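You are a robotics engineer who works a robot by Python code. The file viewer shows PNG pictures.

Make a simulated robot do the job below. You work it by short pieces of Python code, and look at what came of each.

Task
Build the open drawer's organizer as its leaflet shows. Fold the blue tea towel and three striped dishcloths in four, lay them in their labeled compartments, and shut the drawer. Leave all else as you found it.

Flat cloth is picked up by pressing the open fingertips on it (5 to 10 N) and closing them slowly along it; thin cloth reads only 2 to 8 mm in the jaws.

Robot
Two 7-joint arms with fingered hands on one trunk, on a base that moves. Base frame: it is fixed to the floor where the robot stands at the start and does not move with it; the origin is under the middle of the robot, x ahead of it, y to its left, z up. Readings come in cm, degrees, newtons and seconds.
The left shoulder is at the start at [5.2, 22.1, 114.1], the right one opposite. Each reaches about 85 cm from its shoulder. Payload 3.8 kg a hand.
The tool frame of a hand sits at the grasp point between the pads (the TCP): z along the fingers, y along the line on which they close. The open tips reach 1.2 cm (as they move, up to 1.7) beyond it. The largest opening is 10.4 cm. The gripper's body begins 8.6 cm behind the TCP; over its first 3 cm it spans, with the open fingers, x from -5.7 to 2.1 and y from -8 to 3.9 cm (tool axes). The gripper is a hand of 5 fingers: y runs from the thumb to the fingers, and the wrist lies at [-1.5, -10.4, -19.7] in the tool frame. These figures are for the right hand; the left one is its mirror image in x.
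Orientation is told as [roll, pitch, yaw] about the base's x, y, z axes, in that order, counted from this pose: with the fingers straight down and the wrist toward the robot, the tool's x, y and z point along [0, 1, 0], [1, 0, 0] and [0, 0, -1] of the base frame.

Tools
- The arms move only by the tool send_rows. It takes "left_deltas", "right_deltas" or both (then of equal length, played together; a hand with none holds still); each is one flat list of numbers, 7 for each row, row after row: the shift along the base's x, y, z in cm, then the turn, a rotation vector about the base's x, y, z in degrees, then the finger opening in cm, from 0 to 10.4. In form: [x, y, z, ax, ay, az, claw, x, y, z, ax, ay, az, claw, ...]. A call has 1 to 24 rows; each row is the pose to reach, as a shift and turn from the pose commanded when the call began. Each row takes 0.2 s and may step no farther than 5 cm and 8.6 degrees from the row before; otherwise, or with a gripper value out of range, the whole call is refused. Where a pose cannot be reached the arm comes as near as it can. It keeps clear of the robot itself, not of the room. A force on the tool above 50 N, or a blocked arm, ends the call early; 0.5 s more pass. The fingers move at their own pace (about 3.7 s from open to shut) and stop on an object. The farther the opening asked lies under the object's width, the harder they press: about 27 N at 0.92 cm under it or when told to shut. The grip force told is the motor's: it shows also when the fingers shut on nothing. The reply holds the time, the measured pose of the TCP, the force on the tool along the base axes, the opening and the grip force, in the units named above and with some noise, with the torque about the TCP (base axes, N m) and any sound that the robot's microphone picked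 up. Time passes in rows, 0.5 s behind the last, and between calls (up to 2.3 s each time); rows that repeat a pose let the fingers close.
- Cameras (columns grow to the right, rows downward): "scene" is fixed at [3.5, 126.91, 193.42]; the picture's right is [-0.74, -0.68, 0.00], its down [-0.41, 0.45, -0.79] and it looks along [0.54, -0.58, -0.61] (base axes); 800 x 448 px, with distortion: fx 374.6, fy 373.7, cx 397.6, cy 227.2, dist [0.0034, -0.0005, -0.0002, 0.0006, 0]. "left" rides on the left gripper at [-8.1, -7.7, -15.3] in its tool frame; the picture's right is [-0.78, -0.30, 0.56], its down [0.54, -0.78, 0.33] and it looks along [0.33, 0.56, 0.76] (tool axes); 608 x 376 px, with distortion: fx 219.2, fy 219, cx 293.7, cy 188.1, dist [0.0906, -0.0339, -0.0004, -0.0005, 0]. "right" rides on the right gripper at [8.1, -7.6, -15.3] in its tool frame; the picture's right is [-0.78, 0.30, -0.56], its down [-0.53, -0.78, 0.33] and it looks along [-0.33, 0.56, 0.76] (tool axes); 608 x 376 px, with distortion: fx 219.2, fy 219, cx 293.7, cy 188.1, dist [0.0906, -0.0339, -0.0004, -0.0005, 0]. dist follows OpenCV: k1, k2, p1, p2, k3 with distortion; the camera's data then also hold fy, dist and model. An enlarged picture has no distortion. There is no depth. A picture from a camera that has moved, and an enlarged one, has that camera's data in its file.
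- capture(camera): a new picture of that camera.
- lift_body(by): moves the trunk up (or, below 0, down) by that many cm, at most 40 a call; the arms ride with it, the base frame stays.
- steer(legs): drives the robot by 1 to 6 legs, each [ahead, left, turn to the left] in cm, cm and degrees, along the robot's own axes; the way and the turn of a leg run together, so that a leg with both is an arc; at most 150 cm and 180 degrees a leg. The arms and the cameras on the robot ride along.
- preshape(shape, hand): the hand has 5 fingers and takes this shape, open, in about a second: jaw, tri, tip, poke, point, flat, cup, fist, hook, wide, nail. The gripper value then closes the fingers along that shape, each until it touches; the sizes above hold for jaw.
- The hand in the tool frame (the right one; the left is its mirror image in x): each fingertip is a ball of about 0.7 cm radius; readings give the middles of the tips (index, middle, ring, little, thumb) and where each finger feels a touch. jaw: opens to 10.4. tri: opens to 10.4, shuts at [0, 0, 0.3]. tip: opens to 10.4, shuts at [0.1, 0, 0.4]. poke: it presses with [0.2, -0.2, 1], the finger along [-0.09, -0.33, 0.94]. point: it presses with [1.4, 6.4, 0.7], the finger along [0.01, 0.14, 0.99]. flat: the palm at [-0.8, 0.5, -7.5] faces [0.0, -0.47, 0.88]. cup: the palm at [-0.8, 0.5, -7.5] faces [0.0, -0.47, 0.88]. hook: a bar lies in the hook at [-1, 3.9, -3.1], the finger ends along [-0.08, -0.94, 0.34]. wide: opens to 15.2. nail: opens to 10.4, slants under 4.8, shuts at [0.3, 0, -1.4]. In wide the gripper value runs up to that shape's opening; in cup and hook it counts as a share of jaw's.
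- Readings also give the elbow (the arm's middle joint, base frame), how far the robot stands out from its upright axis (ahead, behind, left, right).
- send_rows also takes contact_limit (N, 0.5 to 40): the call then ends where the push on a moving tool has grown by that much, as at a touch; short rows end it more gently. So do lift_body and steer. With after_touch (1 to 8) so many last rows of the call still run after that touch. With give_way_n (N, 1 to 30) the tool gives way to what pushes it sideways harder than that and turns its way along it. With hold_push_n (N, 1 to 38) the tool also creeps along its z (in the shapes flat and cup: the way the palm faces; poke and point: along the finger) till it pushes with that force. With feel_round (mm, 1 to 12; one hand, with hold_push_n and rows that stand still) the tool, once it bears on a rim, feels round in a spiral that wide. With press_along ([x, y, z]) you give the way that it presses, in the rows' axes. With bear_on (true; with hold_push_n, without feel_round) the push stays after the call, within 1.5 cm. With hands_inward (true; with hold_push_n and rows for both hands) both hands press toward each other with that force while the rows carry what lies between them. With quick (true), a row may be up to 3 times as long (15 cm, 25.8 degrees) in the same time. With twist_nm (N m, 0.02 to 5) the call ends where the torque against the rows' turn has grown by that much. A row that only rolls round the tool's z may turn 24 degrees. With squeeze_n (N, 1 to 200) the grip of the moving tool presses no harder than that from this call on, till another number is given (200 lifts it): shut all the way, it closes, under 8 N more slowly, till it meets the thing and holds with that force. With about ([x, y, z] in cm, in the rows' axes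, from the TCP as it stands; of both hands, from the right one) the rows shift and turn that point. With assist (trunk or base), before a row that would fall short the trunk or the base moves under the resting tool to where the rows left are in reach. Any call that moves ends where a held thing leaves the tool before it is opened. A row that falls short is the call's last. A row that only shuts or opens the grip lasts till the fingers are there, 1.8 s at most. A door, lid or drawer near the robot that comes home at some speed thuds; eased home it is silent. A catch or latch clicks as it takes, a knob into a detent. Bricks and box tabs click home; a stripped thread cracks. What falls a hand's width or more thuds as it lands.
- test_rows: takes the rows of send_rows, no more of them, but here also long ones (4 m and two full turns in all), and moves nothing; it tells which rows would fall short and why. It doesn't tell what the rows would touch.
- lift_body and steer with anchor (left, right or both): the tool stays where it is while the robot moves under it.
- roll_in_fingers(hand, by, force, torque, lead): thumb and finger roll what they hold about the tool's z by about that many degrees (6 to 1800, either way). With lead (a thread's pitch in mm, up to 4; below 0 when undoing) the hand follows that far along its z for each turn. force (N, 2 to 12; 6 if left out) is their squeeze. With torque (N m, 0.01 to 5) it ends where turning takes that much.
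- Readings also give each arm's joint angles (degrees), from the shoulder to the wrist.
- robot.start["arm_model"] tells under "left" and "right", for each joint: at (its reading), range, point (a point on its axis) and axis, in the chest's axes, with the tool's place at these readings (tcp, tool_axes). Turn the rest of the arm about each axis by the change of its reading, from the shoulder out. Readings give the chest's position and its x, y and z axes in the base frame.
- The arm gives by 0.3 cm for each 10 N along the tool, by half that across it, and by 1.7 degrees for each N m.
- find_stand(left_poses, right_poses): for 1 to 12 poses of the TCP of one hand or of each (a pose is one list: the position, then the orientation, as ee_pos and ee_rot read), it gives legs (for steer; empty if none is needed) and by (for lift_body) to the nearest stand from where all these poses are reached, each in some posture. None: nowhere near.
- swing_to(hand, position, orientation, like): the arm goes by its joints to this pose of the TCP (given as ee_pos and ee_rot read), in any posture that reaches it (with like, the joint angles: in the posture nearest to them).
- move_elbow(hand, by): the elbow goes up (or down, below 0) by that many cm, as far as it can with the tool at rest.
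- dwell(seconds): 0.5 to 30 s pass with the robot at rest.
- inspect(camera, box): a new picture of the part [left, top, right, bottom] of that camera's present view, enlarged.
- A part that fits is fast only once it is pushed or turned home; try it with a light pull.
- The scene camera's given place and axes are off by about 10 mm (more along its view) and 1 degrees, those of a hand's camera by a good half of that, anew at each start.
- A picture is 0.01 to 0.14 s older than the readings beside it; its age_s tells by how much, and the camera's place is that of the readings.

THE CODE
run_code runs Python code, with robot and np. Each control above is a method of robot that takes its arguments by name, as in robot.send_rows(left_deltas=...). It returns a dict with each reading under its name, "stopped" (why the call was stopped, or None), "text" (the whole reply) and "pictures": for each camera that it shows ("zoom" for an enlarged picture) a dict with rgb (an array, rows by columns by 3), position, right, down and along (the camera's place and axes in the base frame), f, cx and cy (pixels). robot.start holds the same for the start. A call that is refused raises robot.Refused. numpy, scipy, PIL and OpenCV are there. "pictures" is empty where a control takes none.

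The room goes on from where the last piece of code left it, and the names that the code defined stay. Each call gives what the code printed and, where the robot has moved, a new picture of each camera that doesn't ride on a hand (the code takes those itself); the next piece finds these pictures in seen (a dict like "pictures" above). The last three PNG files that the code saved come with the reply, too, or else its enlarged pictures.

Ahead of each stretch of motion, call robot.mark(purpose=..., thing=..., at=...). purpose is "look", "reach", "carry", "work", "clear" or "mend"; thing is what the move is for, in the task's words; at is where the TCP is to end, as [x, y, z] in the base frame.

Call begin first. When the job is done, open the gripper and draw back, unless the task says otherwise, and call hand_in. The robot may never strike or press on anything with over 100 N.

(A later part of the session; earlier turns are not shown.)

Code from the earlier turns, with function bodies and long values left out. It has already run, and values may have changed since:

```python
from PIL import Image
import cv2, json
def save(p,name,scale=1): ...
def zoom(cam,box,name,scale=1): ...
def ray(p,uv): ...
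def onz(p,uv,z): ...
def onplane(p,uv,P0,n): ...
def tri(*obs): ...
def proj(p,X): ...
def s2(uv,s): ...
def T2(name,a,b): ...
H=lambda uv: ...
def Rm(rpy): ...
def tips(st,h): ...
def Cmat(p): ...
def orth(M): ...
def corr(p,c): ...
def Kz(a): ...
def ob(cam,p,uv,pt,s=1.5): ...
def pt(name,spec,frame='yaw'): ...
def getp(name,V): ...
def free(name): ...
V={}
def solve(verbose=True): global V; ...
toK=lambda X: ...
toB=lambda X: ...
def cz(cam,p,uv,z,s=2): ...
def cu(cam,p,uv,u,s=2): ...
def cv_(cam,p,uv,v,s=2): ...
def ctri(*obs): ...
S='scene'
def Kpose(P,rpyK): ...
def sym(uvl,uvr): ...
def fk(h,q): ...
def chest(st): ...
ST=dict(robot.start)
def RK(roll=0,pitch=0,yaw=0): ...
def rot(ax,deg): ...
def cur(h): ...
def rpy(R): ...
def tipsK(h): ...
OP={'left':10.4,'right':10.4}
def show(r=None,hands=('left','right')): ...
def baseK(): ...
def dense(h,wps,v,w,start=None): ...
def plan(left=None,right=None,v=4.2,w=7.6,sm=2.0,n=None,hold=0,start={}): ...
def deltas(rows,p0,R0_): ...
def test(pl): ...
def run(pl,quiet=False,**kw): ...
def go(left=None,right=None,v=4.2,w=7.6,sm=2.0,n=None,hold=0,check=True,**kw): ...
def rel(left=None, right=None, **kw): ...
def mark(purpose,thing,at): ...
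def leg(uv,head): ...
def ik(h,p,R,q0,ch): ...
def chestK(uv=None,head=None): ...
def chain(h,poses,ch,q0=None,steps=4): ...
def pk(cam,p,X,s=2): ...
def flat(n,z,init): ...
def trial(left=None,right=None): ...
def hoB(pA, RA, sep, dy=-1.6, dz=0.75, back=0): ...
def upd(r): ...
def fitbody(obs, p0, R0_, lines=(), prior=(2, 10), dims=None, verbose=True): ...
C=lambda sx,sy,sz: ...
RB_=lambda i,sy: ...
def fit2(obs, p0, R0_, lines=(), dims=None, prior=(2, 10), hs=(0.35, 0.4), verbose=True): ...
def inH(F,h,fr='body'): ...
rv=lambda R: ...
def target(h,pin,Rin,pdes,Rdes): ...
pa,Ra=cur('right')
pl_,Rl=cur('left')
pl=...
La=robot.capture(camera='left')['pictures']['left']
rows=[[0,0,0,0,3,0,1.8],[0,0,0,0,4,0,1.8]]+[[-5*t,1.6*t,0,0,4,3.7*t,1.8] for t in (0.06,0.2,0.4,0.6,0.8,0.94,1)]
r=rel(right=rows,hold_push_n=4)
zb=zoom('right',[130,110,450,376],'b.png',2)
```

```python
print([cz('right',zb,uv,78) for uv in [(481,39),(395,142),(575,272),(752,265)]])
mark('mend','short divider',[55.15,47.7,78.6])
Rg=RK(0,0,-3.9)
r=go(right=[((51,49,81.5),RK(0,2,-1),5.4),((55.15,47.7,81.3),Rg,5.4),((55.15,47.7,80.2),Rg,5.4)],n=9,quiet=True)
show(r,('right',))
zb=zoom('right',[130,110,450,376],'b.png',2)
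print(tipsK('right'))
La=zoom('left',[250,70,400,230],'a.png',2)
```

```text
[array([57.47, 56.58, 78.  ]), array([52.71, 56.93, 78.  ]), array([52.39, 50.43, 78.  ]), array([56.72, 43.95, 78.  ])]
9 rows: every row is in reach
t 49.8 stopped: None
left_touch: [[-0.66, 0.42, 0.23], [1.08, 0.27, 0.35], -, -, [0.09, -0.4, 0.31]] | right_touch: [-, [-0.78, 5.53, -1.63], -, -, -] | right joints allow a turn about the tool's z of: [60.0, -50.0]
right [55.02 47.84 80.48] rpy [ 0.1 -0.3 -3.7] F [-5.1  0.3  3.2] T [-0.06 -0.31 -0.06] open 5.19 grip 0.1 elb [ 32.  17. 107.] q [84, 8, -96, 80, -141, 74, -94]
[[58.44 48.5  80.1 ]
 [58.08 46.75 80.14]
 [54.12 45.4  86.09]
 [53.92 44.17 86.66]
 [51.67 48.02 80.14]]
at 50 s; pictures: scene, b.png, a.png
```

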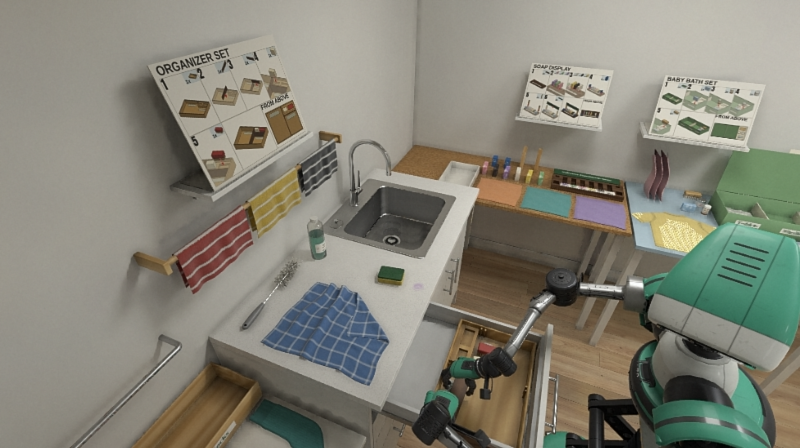

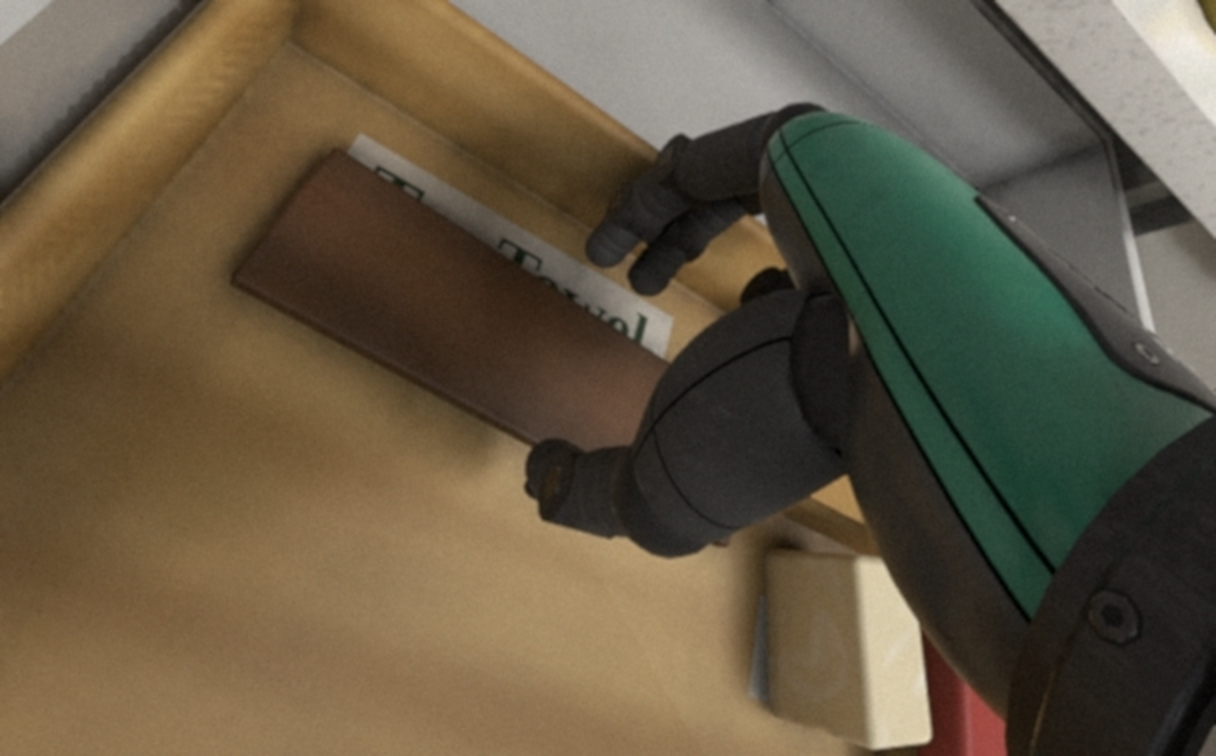

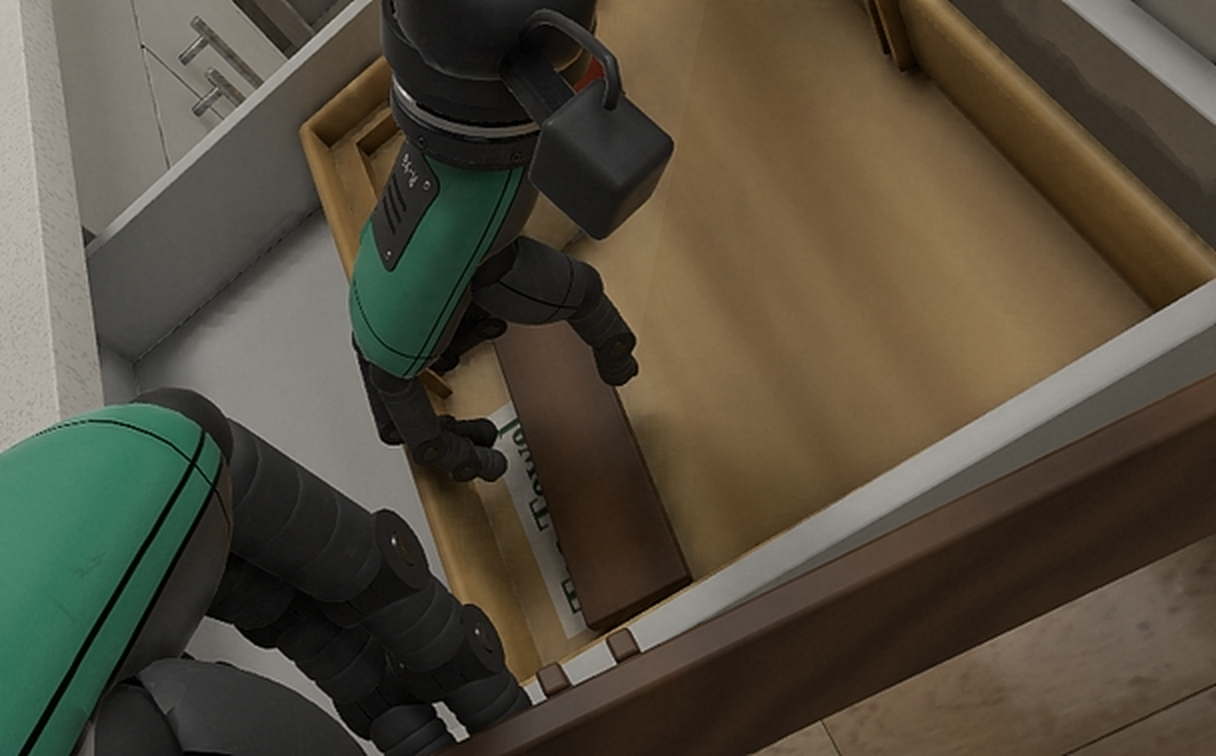

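```python
mark('mend','short divider',[52,46.3,78.2])
r=go(right=[((53.5,47.4,82),Rg,5.4),((52,46.3,83.5),RK(),5.4)],n=4,quiet=True)
r=upd(robot.preshape(shape='point',hand='right')); OP['right']=ST['right_opening']; print(ST['right_opening'],ST['right_fingertips'],tipsK('right'))
zb=zoom('right',[130,110,450,376],'b.png',2)
```

```text
4 rows: every row is in reach
0.0 [[1.39, 6.72, -0.12], [-1.03, -0.71, -5.53], [-2.55, -1.12, -5.65], [-3.84, -1.13, -6.1], [1.92, 3.29, -2.64]] [[58.85 47.5  83.31]
 [51.45 45.14 88.78]
 [51.03 43.62 88.91]
 [51.02 42.33 89.36]
 [55.45 48.06 85.85]]
at 53 s; pictures: scene, b.png
```

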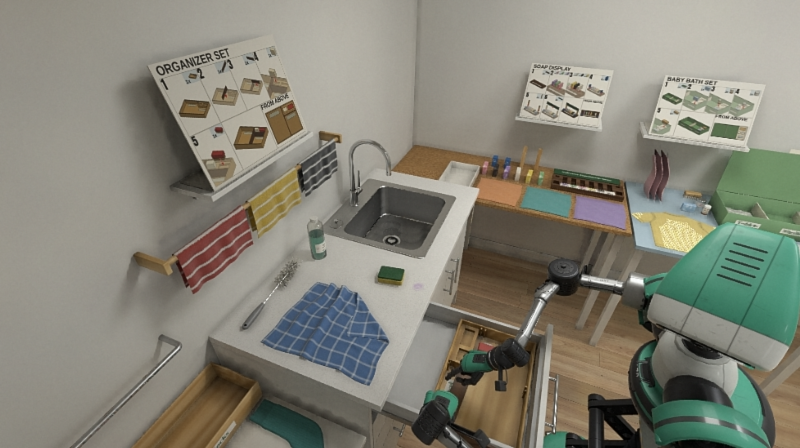

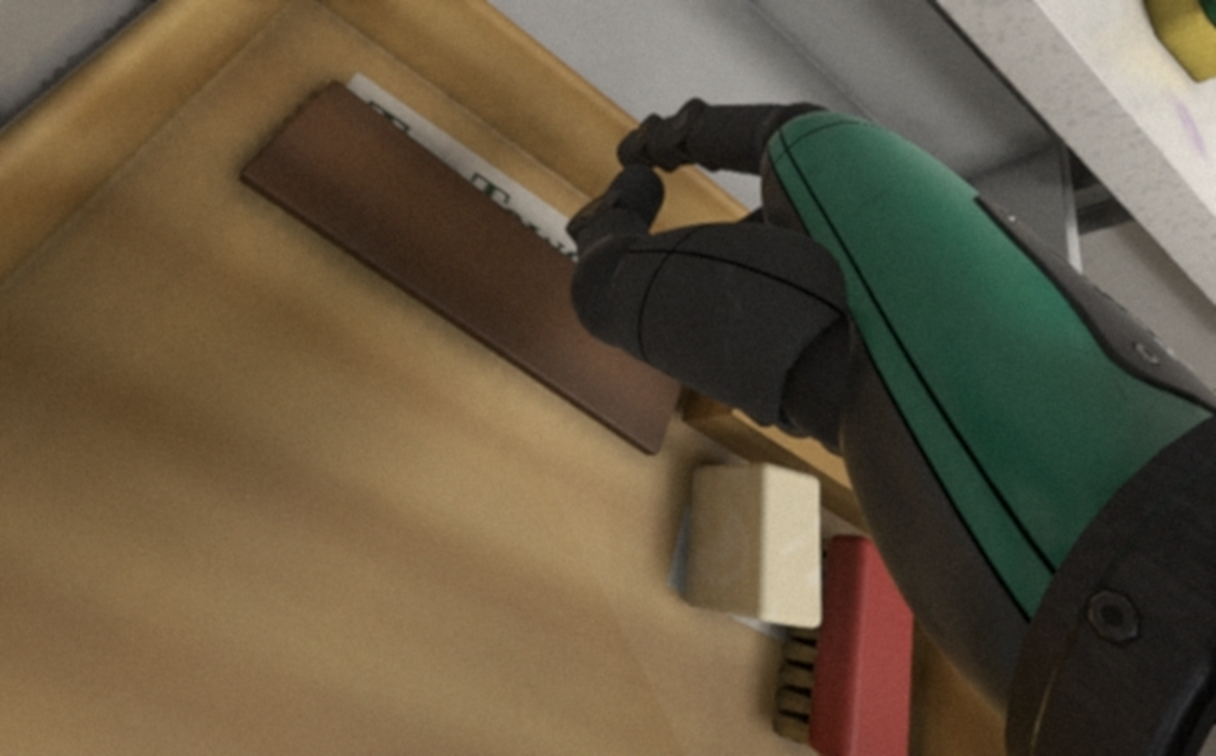

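```python
print([cz('right',zb,uv,78) for uv in [(336,80),(241,177),(655,452)]])
t=tipsK('right')[0]; d=np.array([58.2,47.0,78.0])-t
r=rel(right=[[d[0]*min(1,2*s),d[1]*min(1,2*s),d[2]*s,0] for s in (0.15,0.35,0.55,0.72,0.84,0.92,1.0,1.05)],contact_limit=2)
print(tipsK('right')[0])
```

```text
[array([58.17, 56.53, 78.  ]), array([53.39, 56.82, 78.  ]), array([52.28, 39.73, 78.  ])]
t 56.2 stopped: stopped in row 8 (right hand): the force on the tool changed by as much as was asked; the commanded pose now lies on the row's line, as far along as the tool got
left_touch: [[-0.72, 0.39, 0.29], [1.13, 0.24, 0.39], -, -, [0.23, -0.42, 0.31]] | right_touch: [[1.39, 6.25, 0.49], -, -, -, -] | right joints allow a turn about the tool's z of: [90.0, -60.0] | stopped in row 8 (right hand): the force on the tool changed by as much as was asked; the commanded pose now lies on the row's line, as far along as the tool got
right [51.52 45.67 77.79] rpy [-0.1  0.2 -0.3] F [-0.3 -0.2  1.8] T [ 0.03 -0.15  0.  ] open 0.0 grip 0.0 elb [ 32.  14. 106.] q [82, 15, -99, 90, -144, 73, -92]
[57.93 47.04 77.65]
at 56 s; pictures: scene
```

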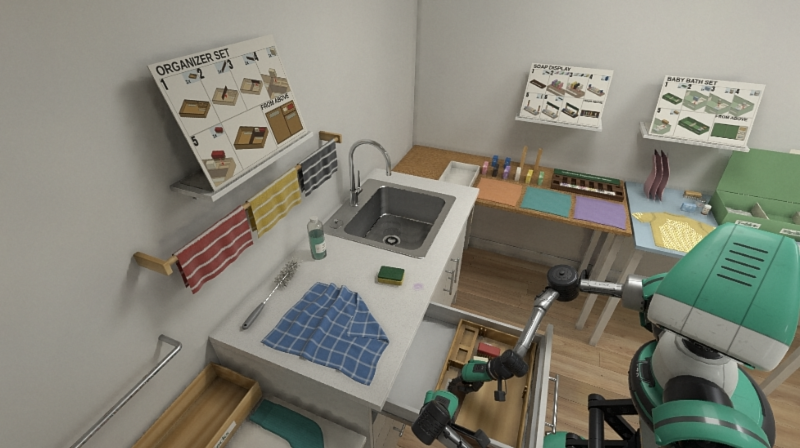

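```python
print(ST['right_fingertips'],ST['right_touch'])
zb=zoom('right',[130,110,450,376],'b.png',2)
La=zoom('left',[260,110,370,220],'a.png',2)
```

```text
[[1.41, 6.41, 0.12], [-1.07, -0.68, -5.77], [-2.56, -1.06, -6.28], [-3.66, -0.98, -6.69], [1.74, 3.09, -2.75]] [[1.39, 6.25, 0.49], None, None, None, None]
at 56 s; pictures: b.png, a.png
```

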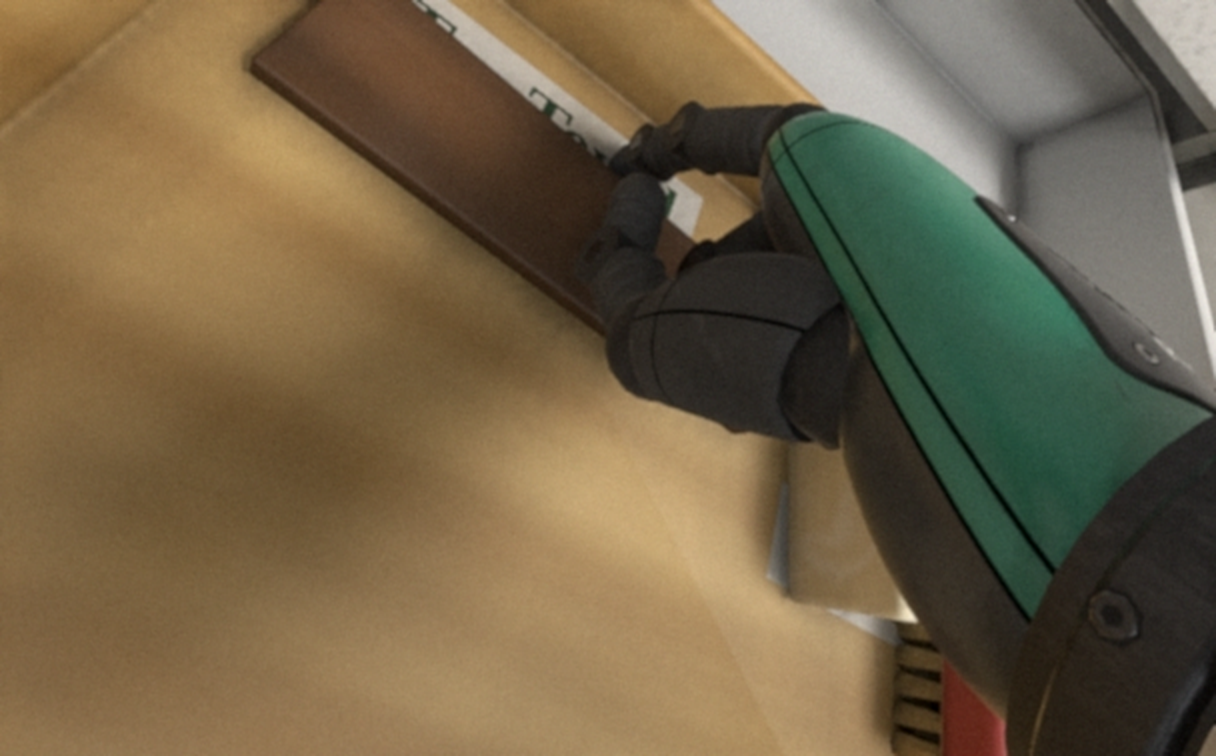

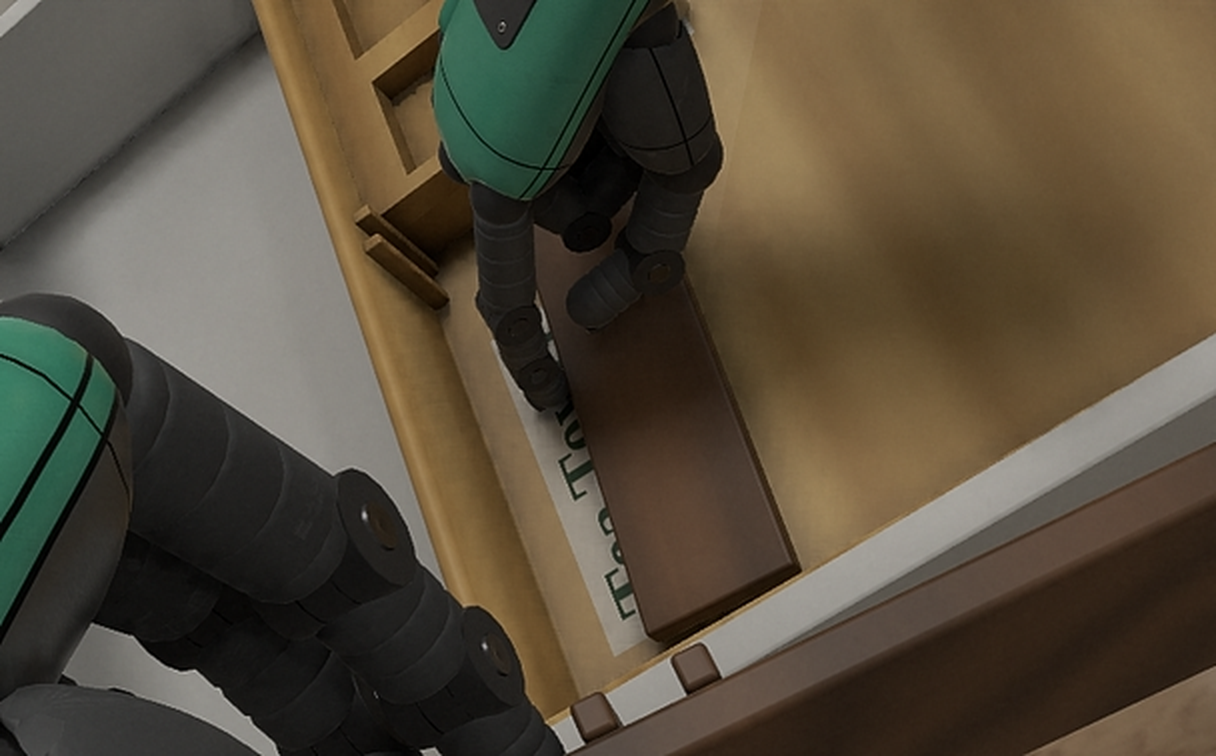

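```python
mark('work','short divider',[47.3,47.5,77.9])
r=rel(right=[[-4.4*s,1.9*s,0.1,0] for s in (0.05,0.18,0.35,0.52,0.7,0.85,0.96,1)],contact_limit=8)
zb=zoom('right',[130,110,450,376],'b.png',2)
La=zoom('left',[270,80,420,230],'a.png',2)
```

```text
t 59.5 stopped: None
left_touch: [[-0.66, 0.41, 0.33], [1.06, 0.24, 0.43], -, -, [0.14, -0.39, 0.33]] | right_touch: [[1.46, 6.19, 0.59], -, -, -, -] | right joints allow a turn about the tool's z of: [100.0, -60.0]
right [47.07 47.58 77.88] rpy [0.1 0.  0.1] F [-0.2 -0.5  2.1] T [ 0.04 -0.14 -0.02] open 0.0 grip 0.1 elb [ 32.  14. 105.] q [82, 14, -100, 97, -146, 78, -86]
at 60 s; pictures: scene, b.png, a.png
```

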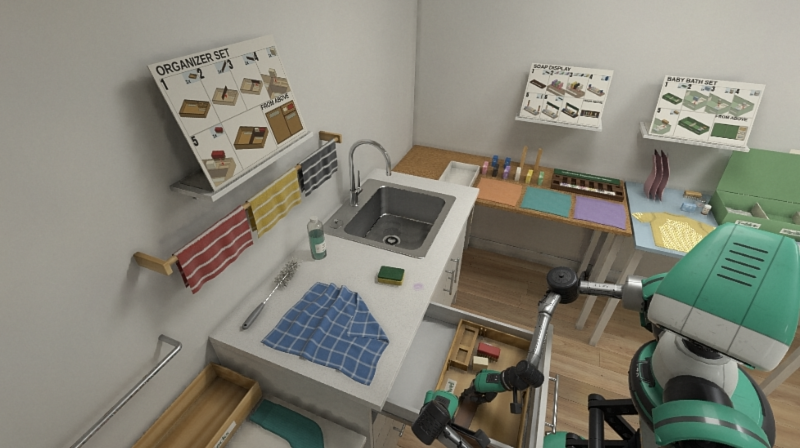

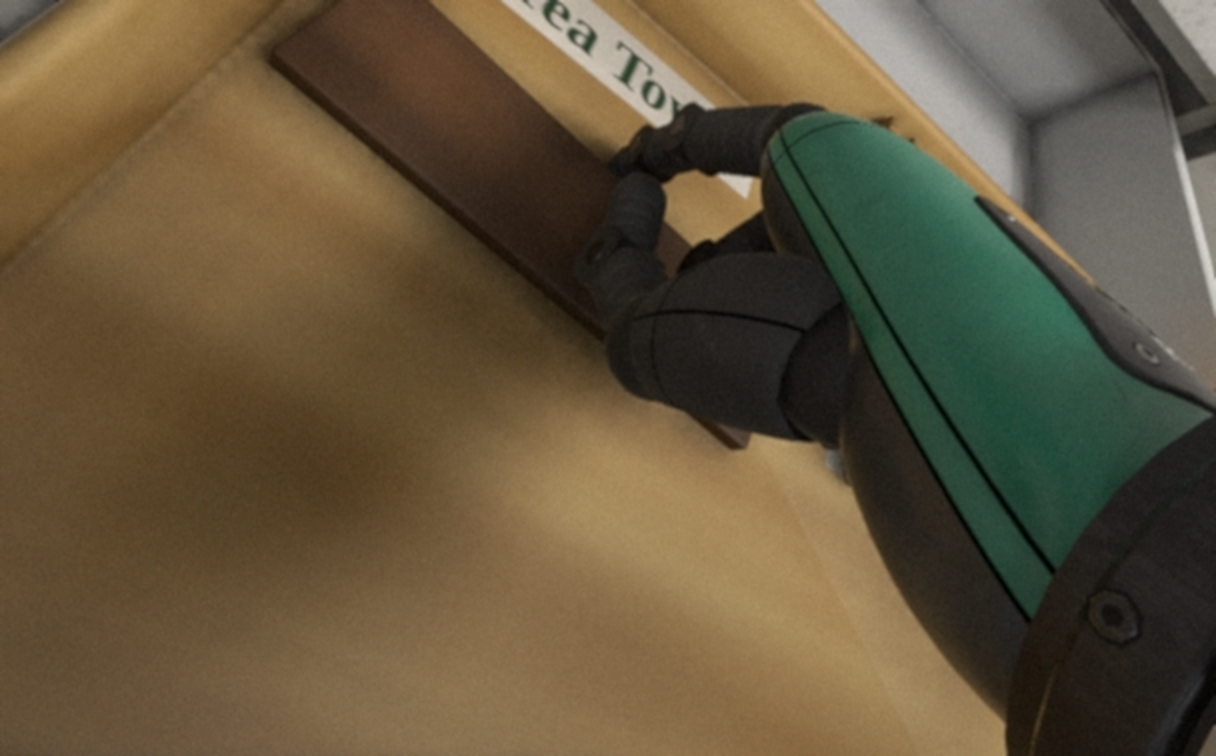

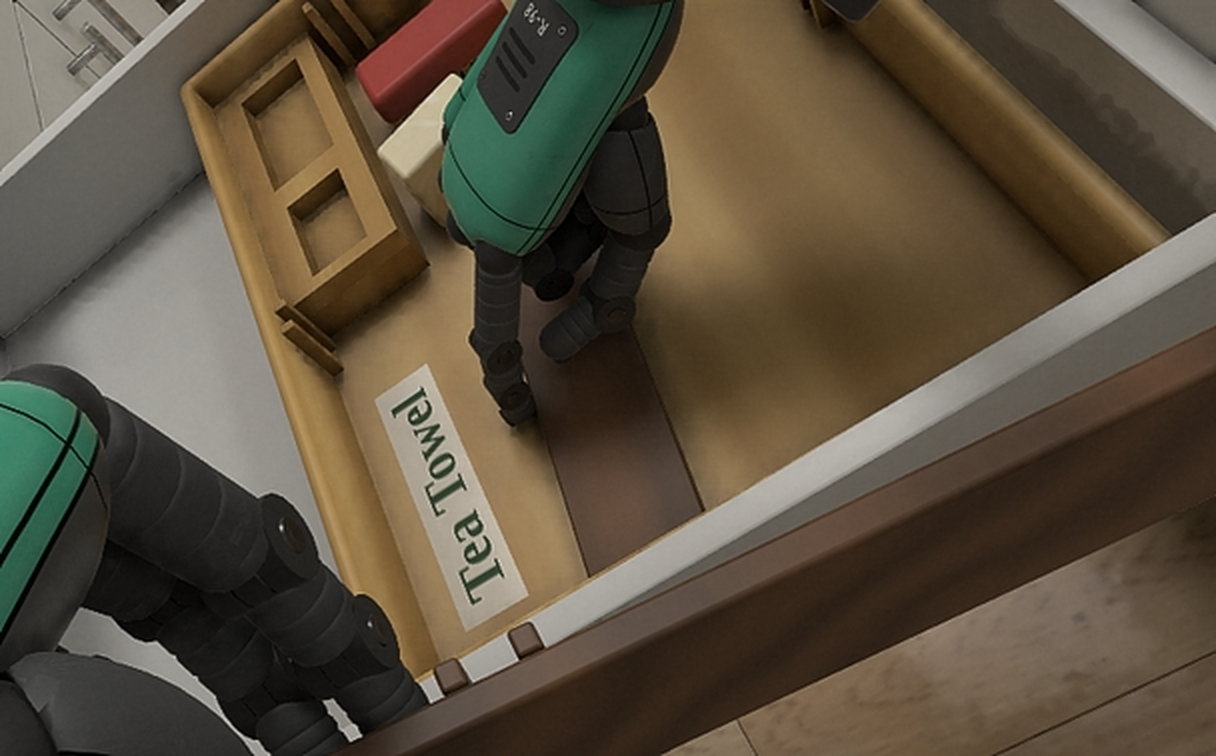

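```python
print([cz('right',zb,uv,78) for uv in [(272,48),(742,440),(432,0),(690,243)]])
zq=zoom('scene',[440,315,520,375],'a.png',2)
def overlay(cam,p,pts,name,s=2,lines=(),col=(255,0,0)):
    im=cv2.resize(p['rgb'],None,fx=s,fy=s,interpolation=cv2.INTER_CUBIC).copy()
    for a,b in lines:
        q=pk(cam,p,np.linspace(a,b,12),s); cv2.polylines(im,[np.int32(q*16)],False,(0,255,0),1,cv2.LINE_AA,4)
    if len(pts):
      for q in pk(cam,p,pts,s): cv2.circle(im,tuple(np.int32(q*16).tolist()),3*16,col,1,cv2.LINE_AA,4)
    Image.fromarray(im).save(name)
PK=[[V[a],V[b],V['pz']] for a,b in [('pu1','pv0'),('pu0','pv0'),('pu0','pv1'),('pu1','pv1'),('qu1','qv0'),('qu0','qv0'),('qu0','qv1'),('qu1','qv1')]]+[[V[n+'u'],V[n+'v'],V['zrib']] for n in('rF1','rF2','rN1','rN2','rR1','rR2')]
overlay(S,zq,PK,'a.png')
print([cz(S,zq,uv,80.7) for uv in [(712,612),(932,642),(935,752),(700,722)]],[cz(S,zq,uv,80.2) for uv in [(798,407),(1115,498),(1097,615),(773,520)]])
```

```text
[array([49.39, 58.81, 78.  ]), array([47.07, 41.77, 78.  ]), array([53.89, 56.69, 78.  ]), array([52.24, 45.72, 78.  ])]
[array([53.45, 33.68, 80.7 ]), array([48.57, 32.53, 80.7 ]), array([47.95, 35.36, 80.7 ]), array([53.06, 36.63, 80.7 ])] [array([52.81, 26.89, 80.2 ]), array([45.29, 26.58, 80.2 ]), array([45.14, 29.97, 80.2 ]), array([52.69, 30.28, 80.2 ])]
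at 60 s; pictures: a.png
```

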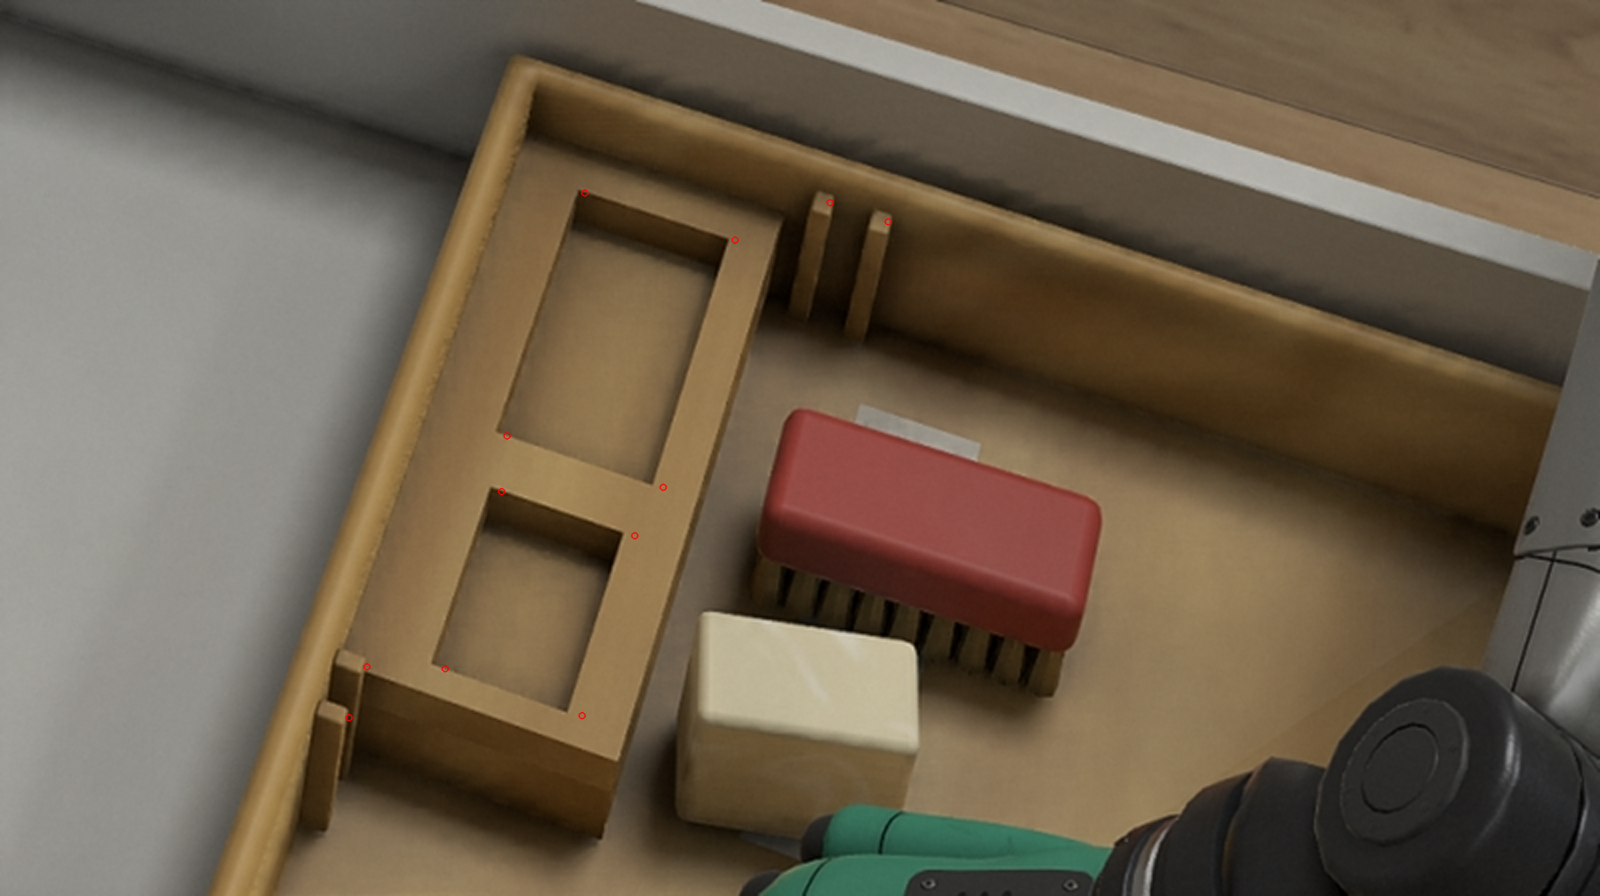

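```python
TIP=np.array([1.41,6.4,0.1])
Rp=RK(-10,0,0)
def tipgo(X,R=Rp): return np.array(X,float)-R@TIP
mark('reach','soap',tipgo([53.7,35.3,80.2]))
p,R=cur('right')
r=go(right=[(p+[0.5,0,6],R,0),(tipgo([53.7,37,84.5]),Rp,0),(tipgo([53.7,35.3,82.0]),Rp,0)],v=3,quiet=True)
zq=zoom('scene',[455,335,515,385],'a.png',1.5)
print(tipsK('right')[0],pk(S,zq,tipsK('right')[[0]],1.5))
La=zoom('left',[270,60,370,160],'b.png',2); print(pk('left',La,tipsK('right')[[0]]))
```

```text
10 rows: every row is in reach
[53.52 35.25 82.03] [[443.87 299.69]]
[[438.47 386.28]]
at 62 s; pictures: scene, a.png, b.png
```

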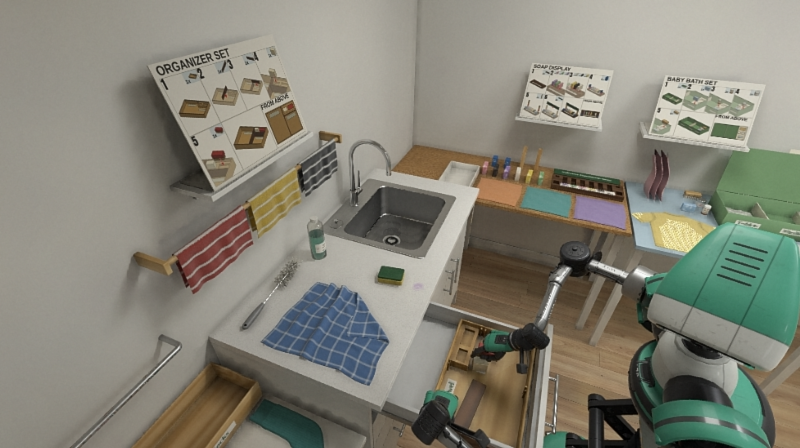

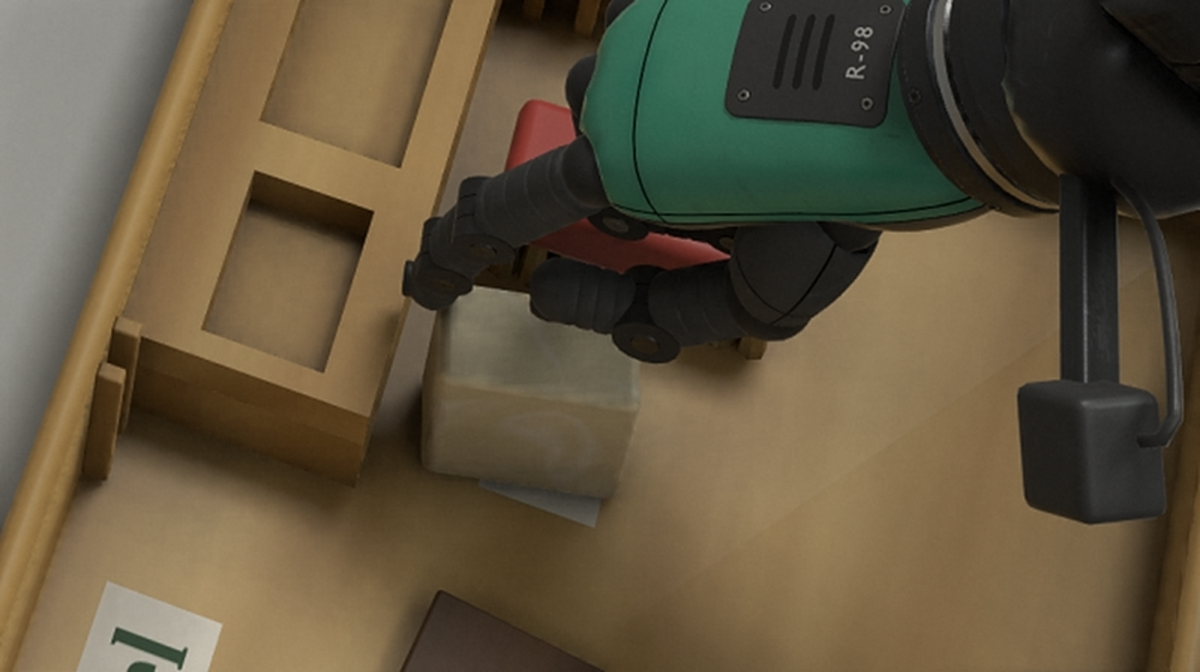

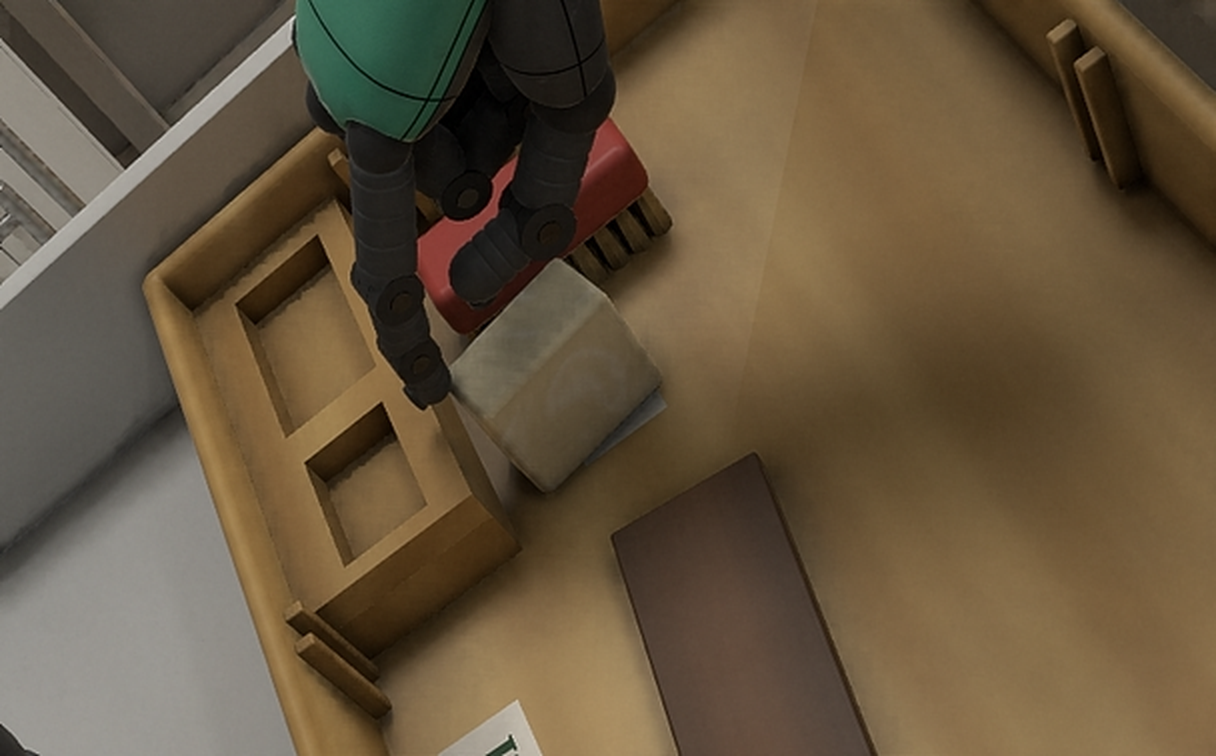

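```python
r=rel(right=[[0.08,0,-x,0] for x in (0.5,0.9,1.3,1.6,1.9,2.1)],contact_limit=3)
print(tipsK('right')[0])
zq=zoom('scene',[455,335,515,385],'a.png',1.5)
```

```text
t 63.2 stopped: stopped in row 4 (right hand): the force on the tool changed by as much as was asked; the commanded pose now lies on the row's line, as far along as the tool got
left_touch: [[-0.72, 0.4, 0.34], [1.09, 0.34, 0.27], -, -, [0.23, -0.4, 0.45]] | right_touch: [[1.83, 6.88, 0.51], -, -, -, -] | right joints allow a turn about the tool's z of: [290.0, -60.0] | stopped in row 4 (right hand): the force on the tool changed by as much as was asked; the commanded pose now lies on the row's line, as far along as the tool got
right [47.44 33.87 81.28] rpy [-10.1   0.2  -0.2] F [0.  0.1 0.2] T [-0.   -0.06  0.  ] open 0.0 grip 0.1 elb [ 29.   5. 109.] q [89, 33, -103, 113, -143, 82, -95]
[53.73 35.24 81.  ]
at 63 s; pictures: scene, a.png
```

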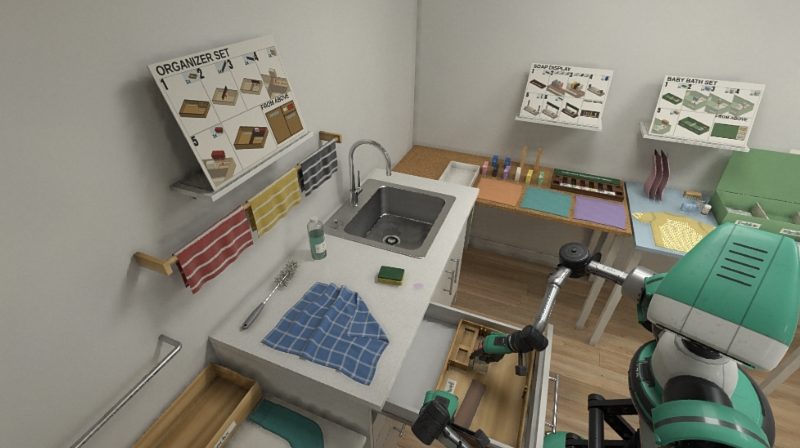

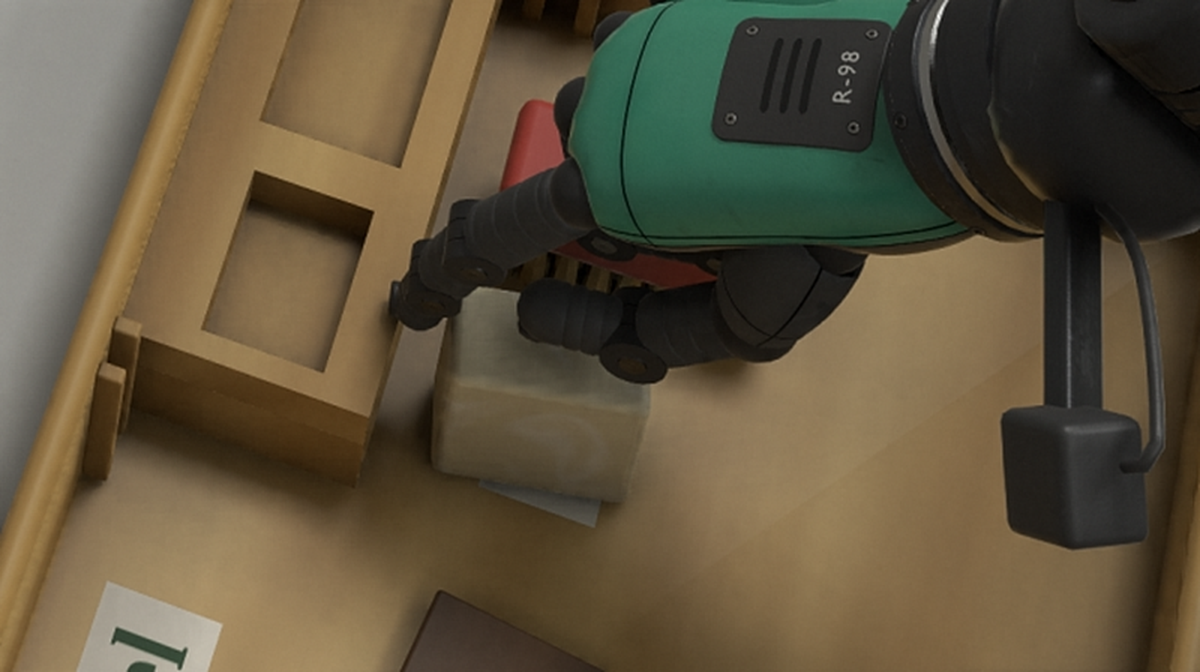

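```python
mark('work','soap',cur('right')[0]+[-5.8,0,-1.3])
r=rel(right=[[du,0,dz,0] for du,dz in [(-.3,0),(-.7,-.2),(-1.3,-.8),(-2.2,-1.2),(-3.2,-1.4),(-4.2,-1.4),(-5.1,-1.4),(-5.6,-1.4),(-5.8,-1.4)]])
mark('reach','brush',tipgo([53.45,28.6,80.2]))
p,R=cur('right')
r=go(right=[(p+[0.8,0,2.8],R,0),(tipgo([53.45,28.7,82.6]),Rp,0),(tipgo([53.45,28.6,81.6]),Rp,0)],v=2.5,quiet=True)
zq=zoom('scene',[455,320,520,385],'a.png',1.5)
print(tipsK('right')[0],pk(S,zq,tipsK('right')[[0]],1.5))
La=zoom('left',[270,60,370,160],'b.png',2); print(pk('left',La,tipsK('right')[[0]]))
```

```text
t 65.5 stopped: None
left_touch: [[-0.78, 0.29, 0.25], [0.92, 0.5, 0.44], -, -, [0.22, -0.35, 0.31]] | right_touch: [[1.32, 5.24, -1.76], -, -, -, [1.75, 1.02, -1.99]] | right joints allow a turn about the tool's z of: [280.0, -60.0]
right [41.67 33.88 80.02] rpy [-9.8  0.2 -0.3] F [ 1.2 -0.2  2.5] T [ 0.06 -0.01 -0.04] open 0.0 grip 0.0 elb [ 29.   4. 108.] q [87, 35, -106, 122, -147, 88, -88]
7 rows: every row is in reach
[53.13 28.65 81.42] [[506.61 245.07]]
[[396.14 267.99]]
at 67 s; pictures: scene, a.png, b.png
```

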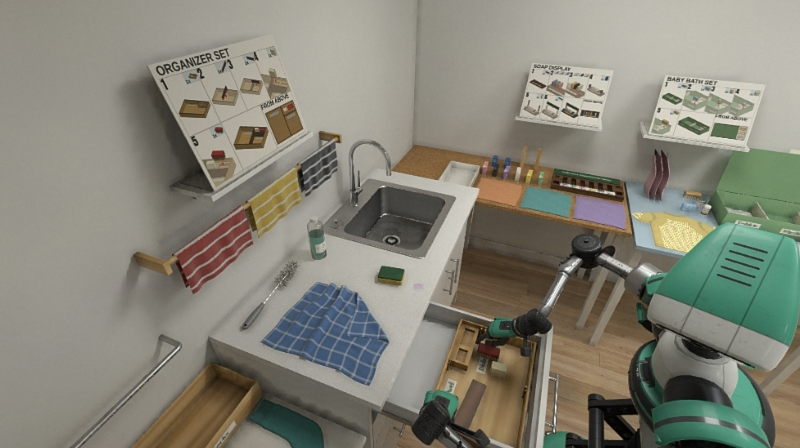

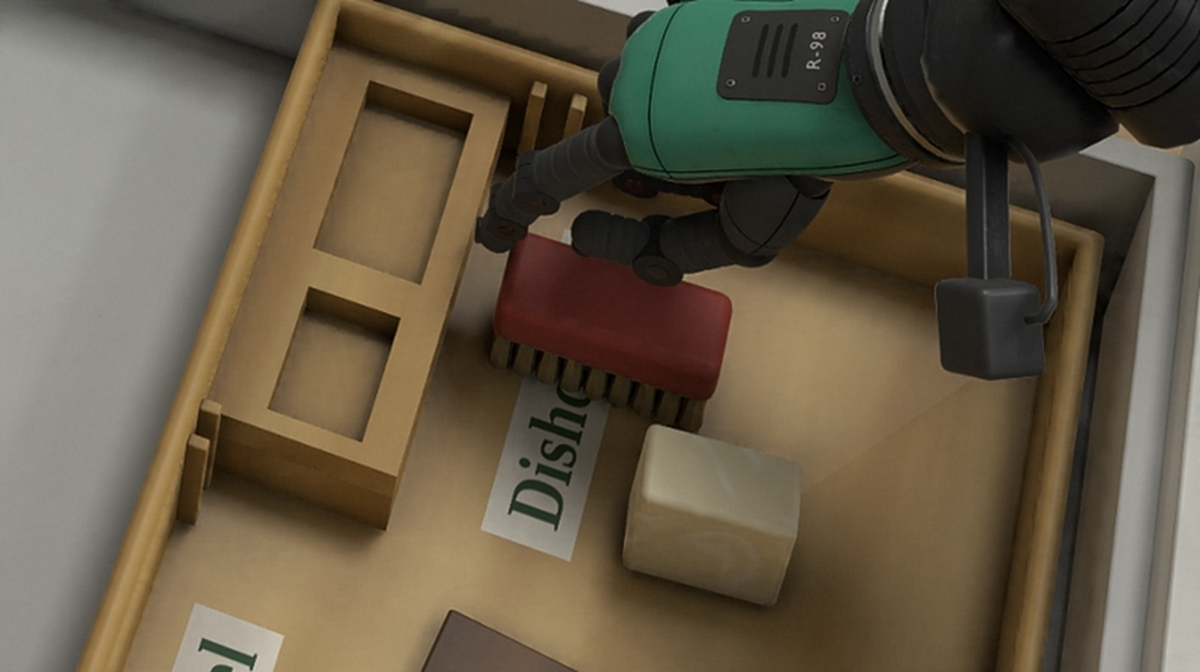

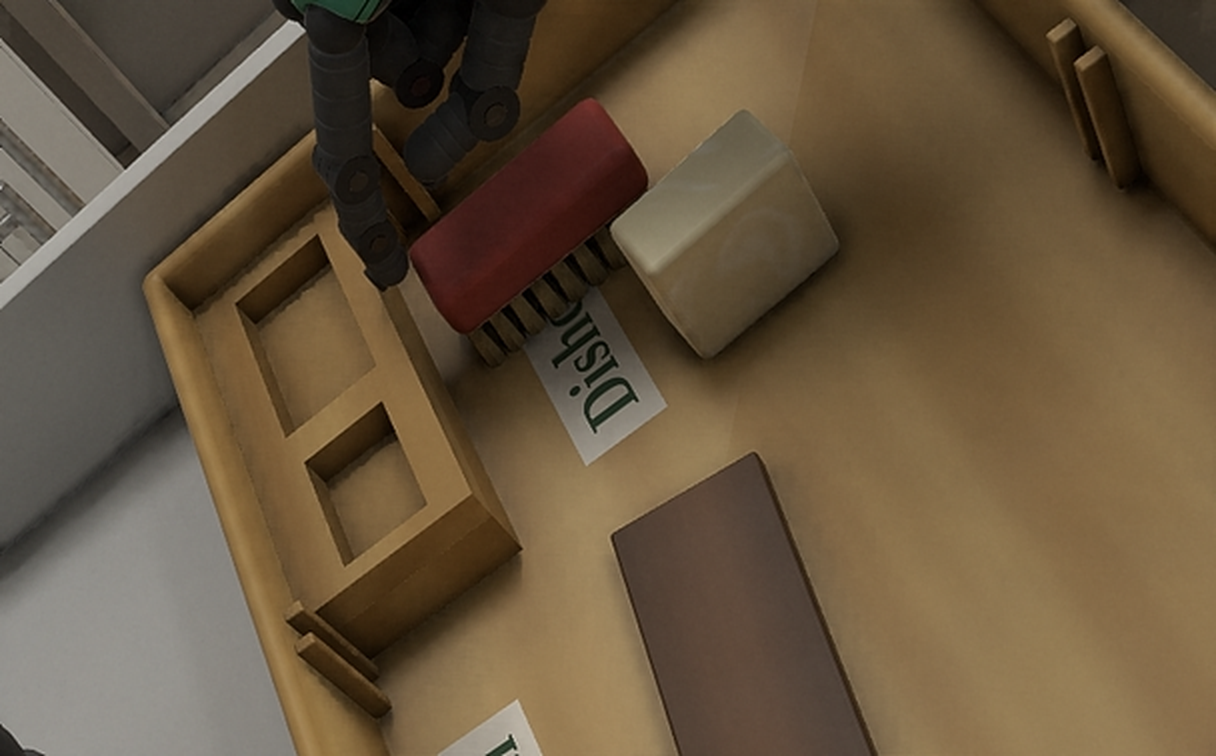

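```python
mark('work','brush',cur('right')[0]+[-3.8,0.2,-1.6])
r=rel(right=[[du,.2,dz,0] for du,dz in [(.2,-.4),(.2,-.8),(.1,-1.1),(-.2,-1.4),(-.9,-1.6),(-1.8,-1.6),(-2.7,-1.6),(-3.5,-1.6),(-3.9,-1.6)]],contact_limit=5)
zq=zoom('scene',[455,320,520,385],'a.png',1.5)
```

```text
t 70.2 stopped: None
left_touch: [[-0.6, 0.17, 0.35], [0.79, 0.46, 0.36], -, -, [0.16, -0.43, 0.29]] | right joints allow a turn about the tool's z of: [290.0, -60.0]
right [43.09 27.39 80.14] rpy [-10.2   0.2   0.3] F [ 0.2 -0.1 -0.2] T [ 0.01 -0.01 -0.01] open 0.0 grip 0.0 elb [ 25.  -1. 109.] q [88, 48, -107, 126, -149, 80, -94]
at 70 s; pictures: scene, a.png
```

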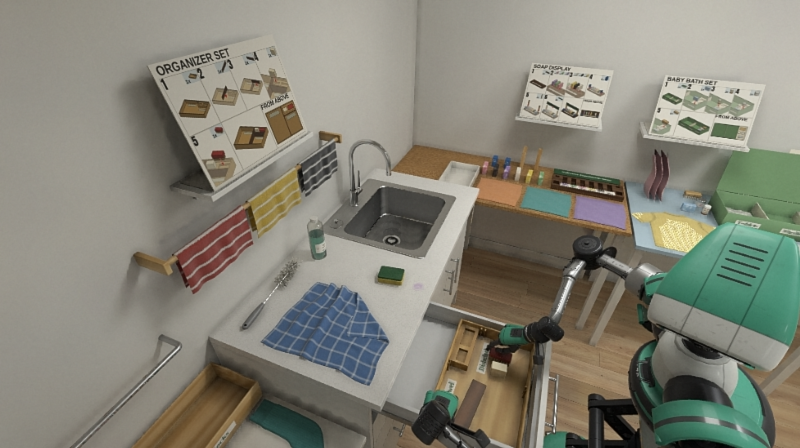

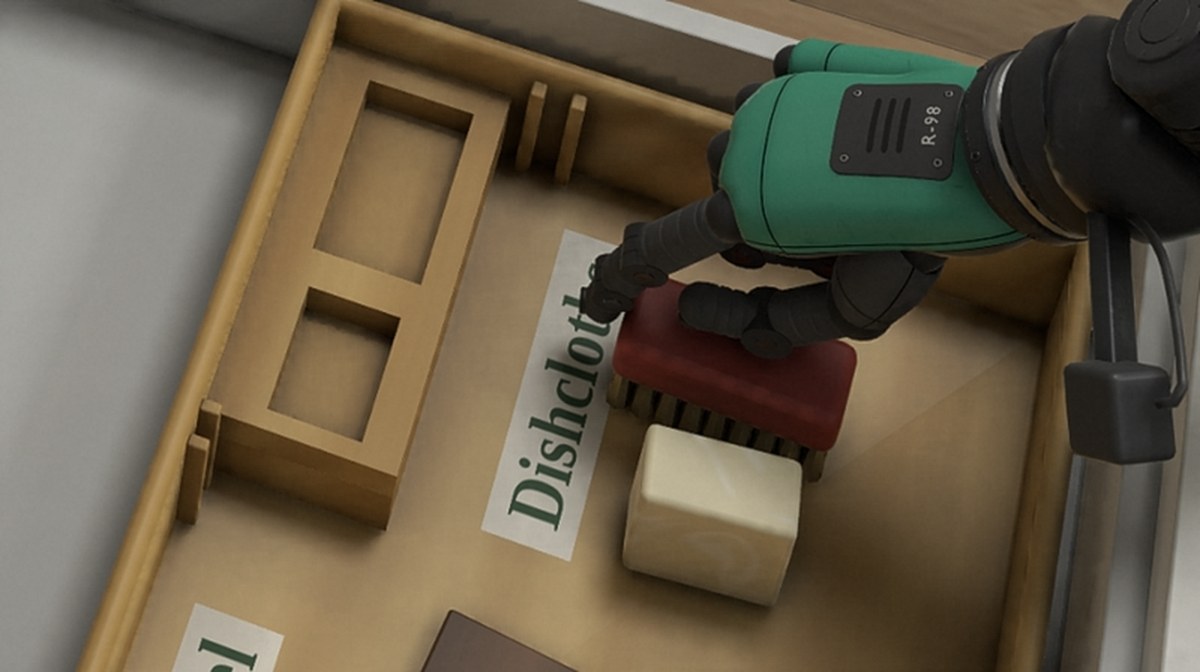

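```python
La=zoom('left',[265,170,365,270],'a.png',2)
Lb=zoom('left',[480,70,580,170],'b.png',2)
zq=zoom('scene',[450,345,550,410],'c.png',2)
```

```text
at 70 s; pictures: a.png, b.png, c.png
```

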